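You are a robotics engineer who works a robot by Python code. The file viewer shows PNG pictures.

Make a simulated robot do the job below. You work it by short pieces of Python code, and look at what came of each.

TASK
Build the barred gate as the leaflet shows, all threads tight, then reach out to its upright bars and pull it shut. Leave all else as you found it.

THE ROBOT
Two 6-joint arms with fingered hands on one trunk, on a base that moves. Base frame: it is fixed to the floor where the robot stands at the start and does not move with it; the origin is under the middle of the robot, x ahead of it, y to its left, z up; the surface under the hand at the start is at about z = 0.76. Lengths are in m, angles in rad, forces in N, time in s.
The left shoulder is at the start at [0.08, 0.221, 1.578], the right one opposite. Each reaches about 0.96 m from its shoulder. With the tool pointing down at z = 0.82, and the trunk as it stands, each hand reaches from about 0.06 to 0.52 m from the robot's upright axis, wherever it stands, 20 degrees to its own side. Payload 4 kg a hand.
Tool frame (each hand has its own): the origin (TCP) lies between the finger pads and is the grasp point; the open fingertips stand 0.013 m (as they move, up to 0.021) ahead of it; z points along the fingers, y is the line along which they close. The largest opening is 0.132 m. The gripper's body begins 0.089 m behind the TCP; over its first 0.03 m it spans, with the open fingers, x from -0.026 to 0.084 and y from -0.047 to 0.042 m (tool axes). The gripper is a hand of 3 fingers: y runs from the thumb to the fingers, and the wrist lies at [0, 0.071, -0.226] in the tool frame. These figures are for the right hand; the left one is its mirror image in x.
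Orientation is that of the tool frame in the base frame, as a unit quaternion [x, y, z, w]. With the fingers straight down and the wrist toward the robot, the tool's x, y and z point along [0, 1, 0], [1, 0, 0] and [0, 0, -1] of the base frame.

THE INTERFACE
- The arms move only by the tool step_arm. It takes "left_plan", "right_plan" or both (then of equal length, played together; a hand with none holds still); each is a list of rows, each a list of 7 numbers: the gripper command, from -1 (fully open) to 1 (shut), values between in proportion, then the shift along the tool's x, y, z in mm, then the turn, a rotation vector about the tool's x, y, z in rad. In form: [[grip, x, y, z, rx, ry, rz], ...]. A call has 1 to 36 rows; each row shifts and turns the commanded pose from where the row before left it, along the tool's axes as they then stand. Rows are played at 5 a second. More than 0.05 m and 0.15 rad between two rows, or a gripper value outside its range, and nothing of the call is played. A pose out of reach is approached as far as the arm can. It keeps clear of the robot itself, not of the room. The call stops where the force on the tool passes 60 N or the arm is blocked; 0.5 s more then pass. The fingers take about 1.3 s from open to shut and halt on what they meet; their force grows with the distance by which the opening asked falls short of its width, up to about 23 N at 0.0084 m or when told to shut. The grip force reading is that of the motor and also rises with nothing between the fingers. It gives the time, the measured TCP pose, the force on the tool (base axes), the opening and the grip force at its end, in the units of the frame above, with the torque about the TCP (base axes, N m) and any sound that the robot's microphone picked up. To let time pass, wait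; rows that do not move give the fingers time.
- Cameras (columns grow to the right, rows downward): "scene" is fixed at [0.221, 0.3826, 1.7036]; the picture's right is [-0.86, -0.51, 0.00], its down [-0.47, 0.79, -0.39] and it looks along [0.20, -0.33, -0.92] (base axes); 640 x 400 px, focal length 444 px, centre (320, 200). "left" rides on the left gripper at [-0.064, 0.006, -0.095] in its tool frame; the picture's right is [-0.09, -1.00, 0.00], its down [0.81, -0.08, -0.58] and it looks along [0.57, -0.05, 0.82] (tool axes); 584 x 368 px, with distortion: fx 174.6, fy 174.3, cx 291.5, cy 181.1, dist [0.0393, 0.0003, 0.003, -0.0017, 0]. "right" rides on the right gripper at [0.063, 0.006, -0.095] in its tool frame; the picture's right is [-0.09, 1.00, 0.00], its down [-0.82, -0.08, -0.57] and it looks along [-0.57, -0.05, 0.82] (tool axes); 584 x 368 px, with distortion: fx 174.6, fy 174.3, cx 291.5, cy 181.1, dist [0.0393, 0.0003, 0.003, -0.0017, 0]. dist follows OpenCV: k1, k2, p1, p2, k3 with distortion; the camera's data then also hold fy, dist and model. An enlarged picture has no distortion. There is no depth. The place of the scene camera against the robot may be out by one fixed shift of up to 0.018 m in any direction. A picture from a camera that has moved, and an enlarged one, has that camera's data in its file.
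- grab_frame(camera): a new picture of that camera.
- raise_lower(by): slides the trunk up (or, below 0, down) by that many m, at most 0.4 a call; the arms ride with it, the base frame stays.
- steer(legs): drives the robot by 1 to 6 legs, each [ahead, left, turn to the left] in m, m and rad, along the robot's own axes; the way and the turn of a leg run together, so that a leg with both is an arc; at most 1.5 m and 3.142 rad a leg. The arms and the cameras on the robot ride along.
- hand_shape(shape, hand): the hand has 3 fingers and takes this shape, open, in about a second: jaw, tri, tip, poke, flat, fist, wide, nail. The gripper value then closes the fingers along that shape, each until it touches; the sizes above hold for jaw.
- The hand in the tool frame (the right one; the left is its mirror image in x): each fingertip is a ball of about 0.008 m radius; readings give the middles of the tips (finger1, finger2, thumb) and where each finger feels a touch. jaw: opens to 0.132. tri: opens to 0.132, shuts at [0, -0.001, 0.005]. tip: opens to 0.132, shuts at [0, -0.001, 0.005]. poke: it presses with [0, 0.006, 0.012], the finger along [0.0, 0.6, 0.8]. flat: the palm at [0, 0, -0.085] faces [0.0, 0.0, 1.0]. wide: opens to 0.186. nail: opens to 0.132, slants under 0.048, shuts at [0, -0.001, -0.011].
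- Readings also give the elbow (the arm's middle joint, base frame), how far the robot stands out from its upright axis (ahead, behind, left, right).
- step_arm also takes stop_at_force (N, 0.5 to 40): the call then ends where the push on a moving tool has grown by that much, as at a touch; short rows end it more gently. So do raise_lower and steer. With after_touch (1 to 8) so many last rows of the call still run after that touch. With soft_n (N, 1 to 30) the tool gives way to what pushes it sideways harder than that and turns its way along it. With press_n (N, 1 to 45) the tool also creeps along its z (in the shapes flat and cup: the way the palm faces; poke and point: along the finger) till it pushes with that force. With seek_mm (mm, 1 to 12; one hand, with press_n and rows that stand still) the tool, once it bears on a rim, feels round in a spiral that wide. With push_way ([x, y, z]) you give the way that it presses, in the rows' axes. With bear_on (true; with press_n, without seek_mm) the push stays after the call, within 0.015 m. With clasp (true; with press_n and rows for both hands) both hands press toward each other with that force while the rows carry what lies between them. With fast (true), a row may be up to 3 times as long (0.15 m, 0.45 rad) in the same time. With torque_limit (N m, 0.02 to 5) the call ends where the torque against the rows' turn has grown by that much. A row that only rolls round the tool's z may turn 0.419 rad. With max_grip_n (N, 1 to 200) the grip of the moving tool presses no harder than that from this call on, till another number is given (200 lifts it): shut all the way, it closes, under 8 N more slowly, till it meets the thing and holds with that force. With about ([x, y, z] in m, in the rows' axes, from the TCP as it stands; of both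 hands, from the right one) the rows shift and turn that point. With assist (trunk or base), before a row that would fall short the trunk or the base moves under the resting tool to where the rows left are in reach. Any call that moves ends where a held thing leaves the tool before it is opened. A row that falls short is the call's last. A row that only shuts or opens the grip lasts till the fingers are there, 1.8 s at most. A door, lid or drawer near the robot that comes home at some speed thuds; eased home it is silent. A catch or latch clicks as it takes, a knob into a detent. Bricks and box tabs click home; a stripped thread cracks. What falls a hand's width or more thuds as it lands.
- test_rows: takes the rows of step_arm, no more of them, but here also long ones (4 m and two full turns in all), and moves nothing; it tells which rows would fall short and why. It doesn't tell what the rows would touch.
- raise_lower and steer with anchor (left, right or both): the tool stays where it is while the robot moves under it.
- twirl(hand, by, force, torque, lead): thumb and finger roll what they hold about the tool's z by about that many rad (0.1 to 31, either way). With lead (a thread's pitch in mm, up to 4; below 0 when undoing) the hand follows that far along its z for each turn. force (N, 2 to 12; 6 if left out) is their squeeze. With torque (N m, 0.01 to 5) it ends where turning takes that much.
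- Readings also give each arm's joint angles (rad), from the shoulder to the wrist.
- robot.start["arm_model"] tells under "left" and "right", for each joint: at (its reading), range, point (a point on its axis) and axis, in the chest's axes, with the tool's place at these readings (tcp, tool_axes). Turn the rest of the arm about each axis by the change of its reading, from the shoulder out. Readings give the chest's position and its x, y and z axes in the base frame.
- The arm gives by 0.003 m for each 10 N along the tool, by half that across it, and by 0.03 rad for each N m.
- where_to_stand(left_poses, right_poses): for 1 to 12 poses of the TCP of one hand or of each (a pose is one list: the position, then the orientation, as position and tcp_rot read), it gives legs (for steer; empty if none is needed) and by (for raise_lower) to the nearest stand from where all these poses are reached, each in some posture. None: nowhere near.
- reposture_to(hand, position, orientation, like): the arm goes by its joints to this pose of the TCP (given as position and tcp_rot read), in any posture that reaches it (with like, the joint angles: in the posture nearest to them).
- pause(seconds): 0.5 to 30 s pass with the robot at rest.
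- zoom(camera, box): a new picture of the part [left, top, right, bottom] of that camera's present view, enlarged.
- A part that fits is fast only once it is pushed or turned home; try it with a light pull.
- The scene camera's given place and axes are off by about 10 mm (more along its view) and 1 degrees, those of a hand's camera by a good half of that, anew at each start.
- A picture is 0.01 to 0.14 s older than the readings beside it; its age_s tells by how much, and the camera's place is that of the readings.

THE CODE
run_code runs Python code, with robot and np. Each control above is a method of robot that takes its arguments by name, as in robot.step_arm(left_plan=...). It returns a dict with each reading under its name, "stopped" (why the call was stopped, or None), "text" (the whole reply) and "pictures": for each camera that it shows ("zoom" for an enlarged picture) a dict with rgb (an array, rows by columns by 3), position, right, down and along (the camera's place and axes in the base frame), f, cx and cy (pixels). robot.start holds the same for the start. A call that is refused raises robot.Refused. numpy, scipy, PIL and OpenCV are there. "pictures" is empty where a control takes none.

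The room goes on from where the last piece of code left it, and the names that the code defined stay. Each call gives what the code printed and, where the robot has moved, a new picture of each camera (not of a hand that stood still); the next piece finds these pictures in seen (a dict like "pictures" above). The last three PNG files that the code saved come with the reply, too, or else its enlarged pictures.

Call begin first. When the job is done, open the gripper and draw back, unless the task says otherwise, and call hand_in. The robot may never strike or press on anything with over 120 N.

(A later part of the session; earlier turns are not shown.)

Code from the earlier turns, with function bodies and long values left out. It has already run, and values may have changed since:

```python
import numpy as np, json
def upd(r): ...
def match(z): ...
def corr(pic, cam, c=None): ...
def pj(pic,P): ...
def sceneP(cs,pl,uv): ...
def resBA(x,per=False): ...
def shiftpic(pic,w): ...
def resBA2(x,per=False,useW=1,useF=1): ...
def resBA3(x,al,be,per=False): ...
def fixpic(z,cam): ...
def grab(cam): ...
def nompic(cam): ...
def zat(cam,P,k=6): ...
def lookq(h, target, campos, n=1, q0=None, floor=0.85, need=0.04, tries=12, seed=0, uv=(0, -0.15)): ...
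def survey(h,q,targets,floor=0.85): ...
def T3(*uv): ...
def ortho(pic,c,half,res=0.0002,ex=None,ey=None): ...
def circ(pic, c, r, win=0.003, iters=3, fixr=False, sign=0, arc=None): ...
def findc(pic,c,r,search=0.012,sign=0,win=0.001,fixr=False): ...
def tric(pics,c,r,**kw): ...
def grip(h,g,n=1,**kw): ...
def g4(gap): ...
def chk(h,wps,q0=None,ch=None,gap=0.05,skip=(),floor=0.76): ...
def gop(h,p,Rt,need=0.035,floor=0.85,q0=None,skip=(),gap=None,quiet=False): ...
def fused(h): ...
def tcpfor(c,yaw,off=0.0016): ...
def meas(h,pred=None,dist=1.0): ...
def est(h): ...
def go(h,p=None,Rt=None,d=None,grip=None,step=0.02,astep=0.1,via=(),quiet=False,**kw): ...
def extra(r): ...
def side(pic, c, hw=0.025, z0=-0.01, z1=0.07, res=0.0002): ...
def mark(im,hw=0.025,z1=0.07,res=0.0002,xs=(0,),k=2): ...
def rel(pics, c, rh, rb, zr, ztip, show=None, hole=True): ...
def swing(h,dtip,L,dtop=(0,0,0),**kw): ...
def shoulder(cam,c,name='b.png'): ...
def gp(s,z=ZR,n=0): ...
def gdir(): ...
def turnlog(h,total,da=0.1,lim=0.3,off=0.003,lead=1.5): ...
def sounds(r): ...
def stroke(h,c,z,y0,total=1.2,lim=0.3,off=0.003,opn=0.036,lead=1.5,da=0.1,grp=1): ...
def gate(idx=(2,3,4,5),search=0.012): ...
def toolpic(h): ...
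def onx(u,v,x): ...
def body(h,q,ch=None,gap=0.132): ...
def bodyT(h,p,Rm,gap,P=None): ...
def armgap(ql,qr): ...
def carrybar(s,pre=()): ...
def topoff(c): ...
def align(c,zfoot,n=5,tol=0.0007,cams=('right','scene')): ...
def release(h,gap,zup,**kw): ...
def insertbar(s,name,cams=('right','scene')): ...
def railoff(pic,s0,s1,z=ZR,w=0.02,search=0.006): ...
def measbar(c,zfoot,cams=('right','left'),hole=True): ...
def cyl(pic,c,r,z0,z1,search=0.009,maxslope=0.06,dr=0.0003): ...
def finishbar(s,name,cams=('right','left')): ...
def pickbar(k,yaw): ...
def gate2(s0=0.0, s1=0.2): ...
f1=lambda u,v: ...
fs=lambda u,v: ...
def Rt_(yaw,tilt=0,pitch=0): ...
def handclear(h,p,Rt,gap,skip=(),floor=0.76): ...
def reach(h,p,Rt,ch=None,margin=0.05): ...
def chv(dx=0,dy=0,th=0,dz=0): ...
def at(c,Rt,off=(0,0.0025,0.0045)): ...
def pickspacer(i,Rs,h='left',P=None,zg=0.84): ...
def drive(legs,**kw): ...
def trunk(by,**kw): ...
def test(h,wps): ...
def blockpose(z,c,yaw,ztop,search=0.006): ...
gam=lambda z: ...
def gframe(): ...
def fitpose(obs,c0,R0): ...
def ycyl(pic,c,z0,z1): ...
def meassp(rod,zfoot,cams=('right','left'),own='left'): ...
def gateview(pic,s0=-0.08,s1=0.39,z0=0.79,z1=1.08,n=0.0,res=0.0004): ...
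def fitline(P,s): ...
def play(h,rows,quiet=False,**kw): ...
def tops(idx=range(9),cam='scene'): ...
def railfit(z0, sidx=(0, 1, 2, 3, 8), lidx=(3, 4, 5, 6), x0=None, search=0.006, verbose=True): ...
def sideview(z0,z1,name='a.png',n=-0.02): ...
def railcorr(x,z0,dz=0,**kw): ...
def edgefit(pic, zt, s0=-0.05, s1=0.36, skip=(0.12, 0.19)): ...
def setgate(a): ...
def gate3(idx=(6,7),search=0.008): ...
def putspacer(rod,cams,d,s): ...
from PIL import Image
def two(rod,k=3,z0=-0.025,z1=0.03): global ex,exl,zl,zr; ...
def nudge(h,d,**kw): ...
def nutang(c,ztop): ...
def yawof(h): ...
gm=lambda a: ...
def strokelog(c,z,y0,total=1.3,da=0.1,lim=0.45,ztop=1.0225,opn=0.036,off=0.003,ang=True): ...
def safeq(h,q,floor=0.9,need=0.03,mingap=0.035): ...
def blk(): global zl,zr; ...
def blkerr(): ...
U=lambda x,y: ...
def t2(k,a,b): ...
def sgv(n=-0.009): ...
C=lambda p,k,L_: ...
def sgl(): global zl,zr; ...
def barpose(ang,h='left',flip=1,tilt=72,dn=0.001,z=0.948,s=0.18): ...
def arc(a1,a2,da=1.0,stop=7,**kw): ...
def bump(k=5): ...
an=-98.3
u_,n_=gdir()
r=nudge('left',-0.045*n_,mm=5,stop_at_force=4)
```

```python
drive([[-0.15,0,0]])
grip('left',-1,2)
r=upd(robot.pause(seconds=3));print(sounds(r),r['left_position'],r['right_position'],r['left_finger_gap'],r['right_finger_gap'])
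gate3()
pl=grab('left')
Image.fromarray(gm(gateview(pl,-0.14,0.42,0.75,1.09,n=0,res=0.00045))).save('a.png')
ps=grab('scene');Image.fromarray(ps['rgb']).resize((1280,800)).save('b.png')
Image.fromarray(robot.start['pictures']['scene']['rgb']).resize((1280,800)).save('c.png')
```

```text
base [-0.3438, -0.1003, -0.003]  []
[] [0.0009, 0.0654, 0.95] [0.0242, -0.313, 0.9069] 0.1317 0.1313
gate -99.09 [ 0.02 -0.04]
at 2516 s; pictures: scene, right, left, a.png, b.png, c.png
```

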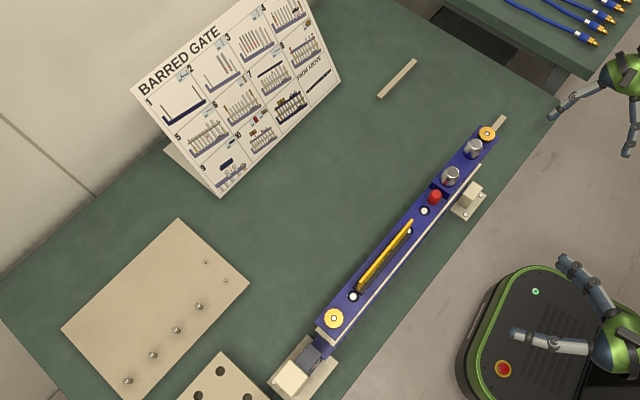

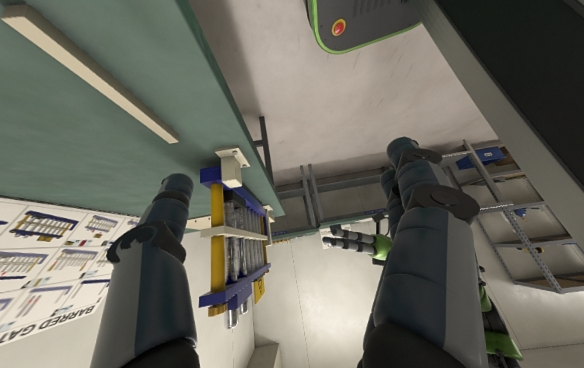

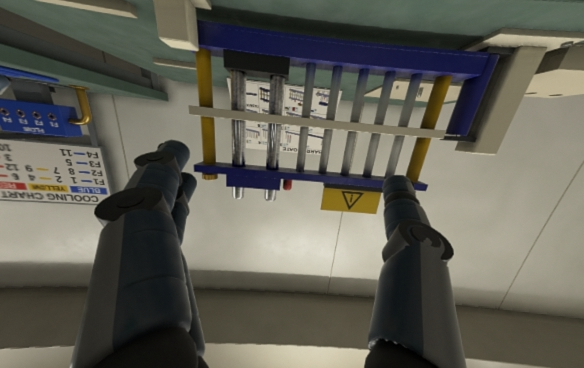

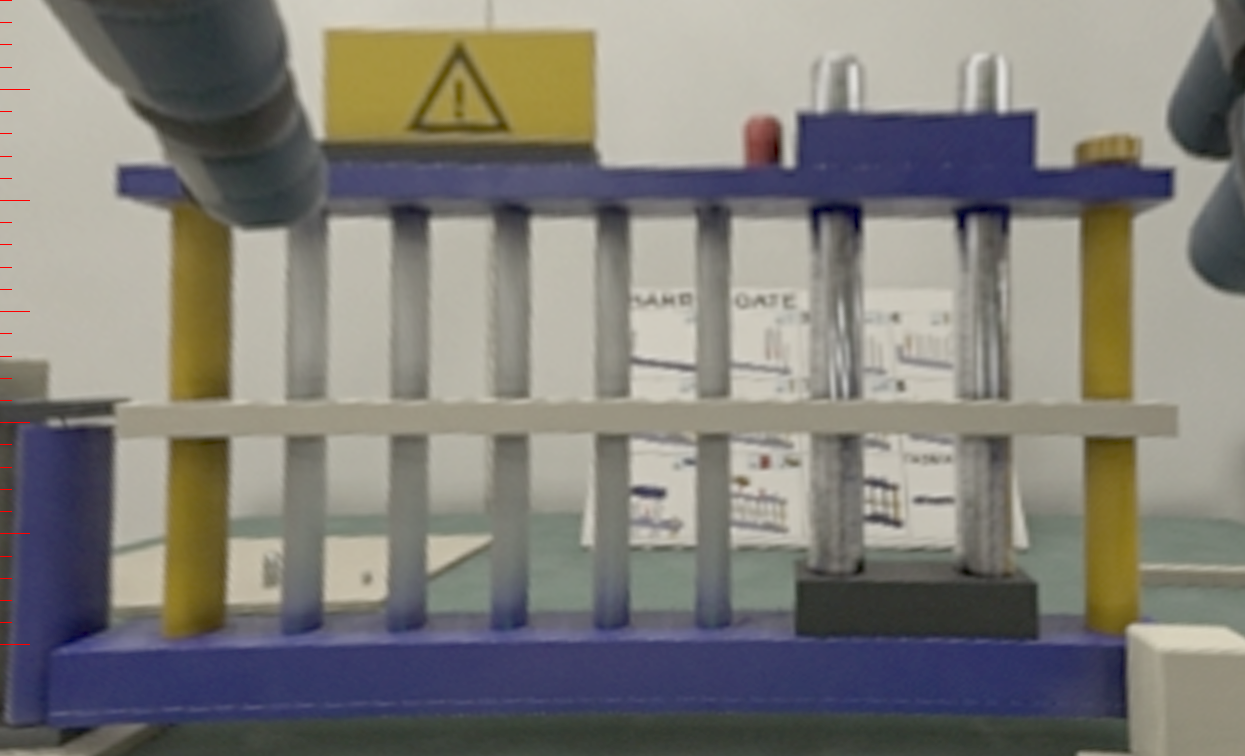

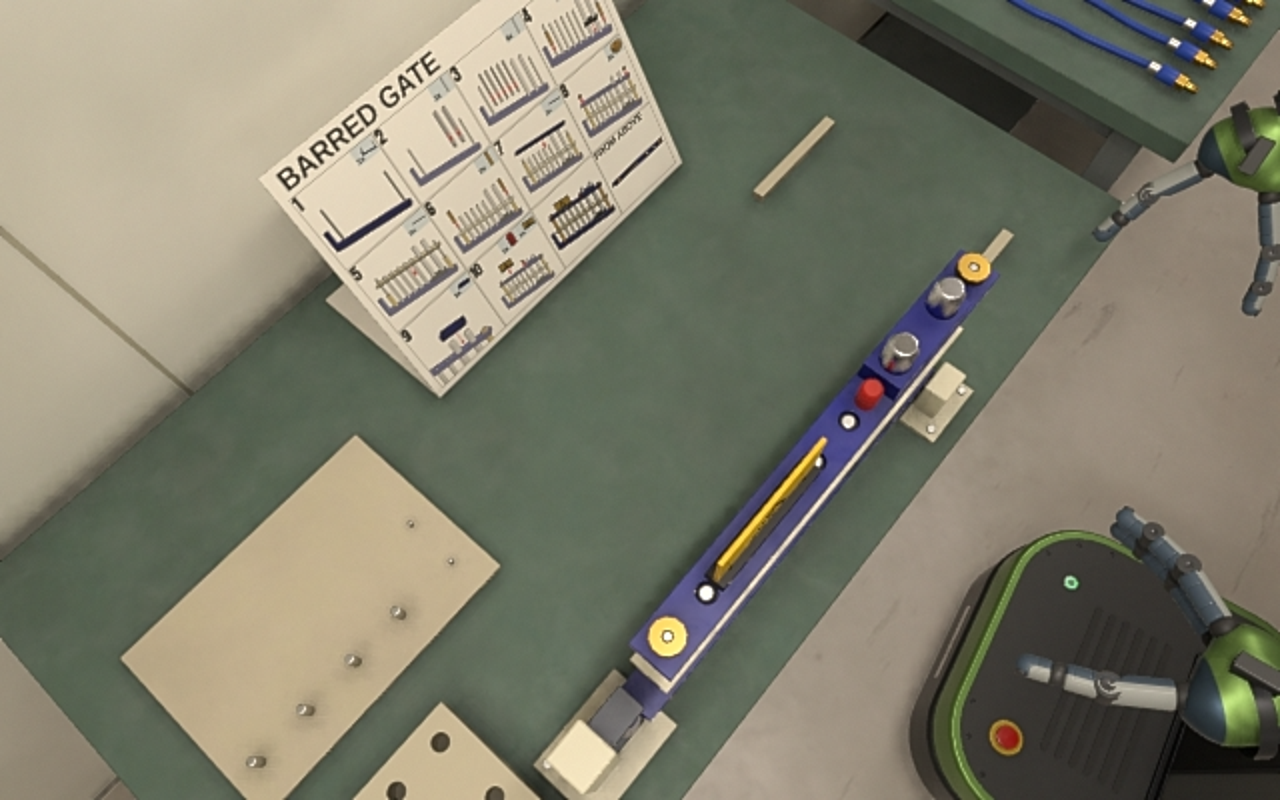

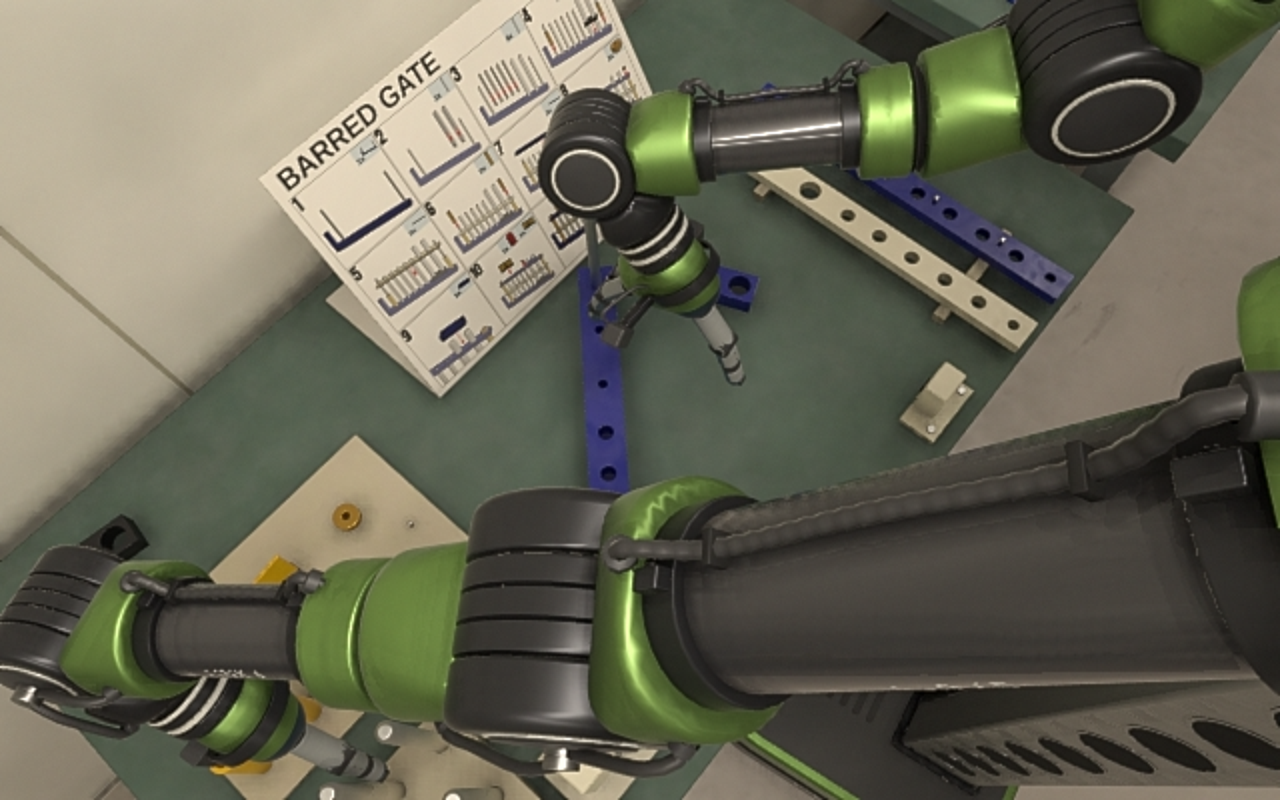

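Request:
hand_in()

```text
Handed in.
```

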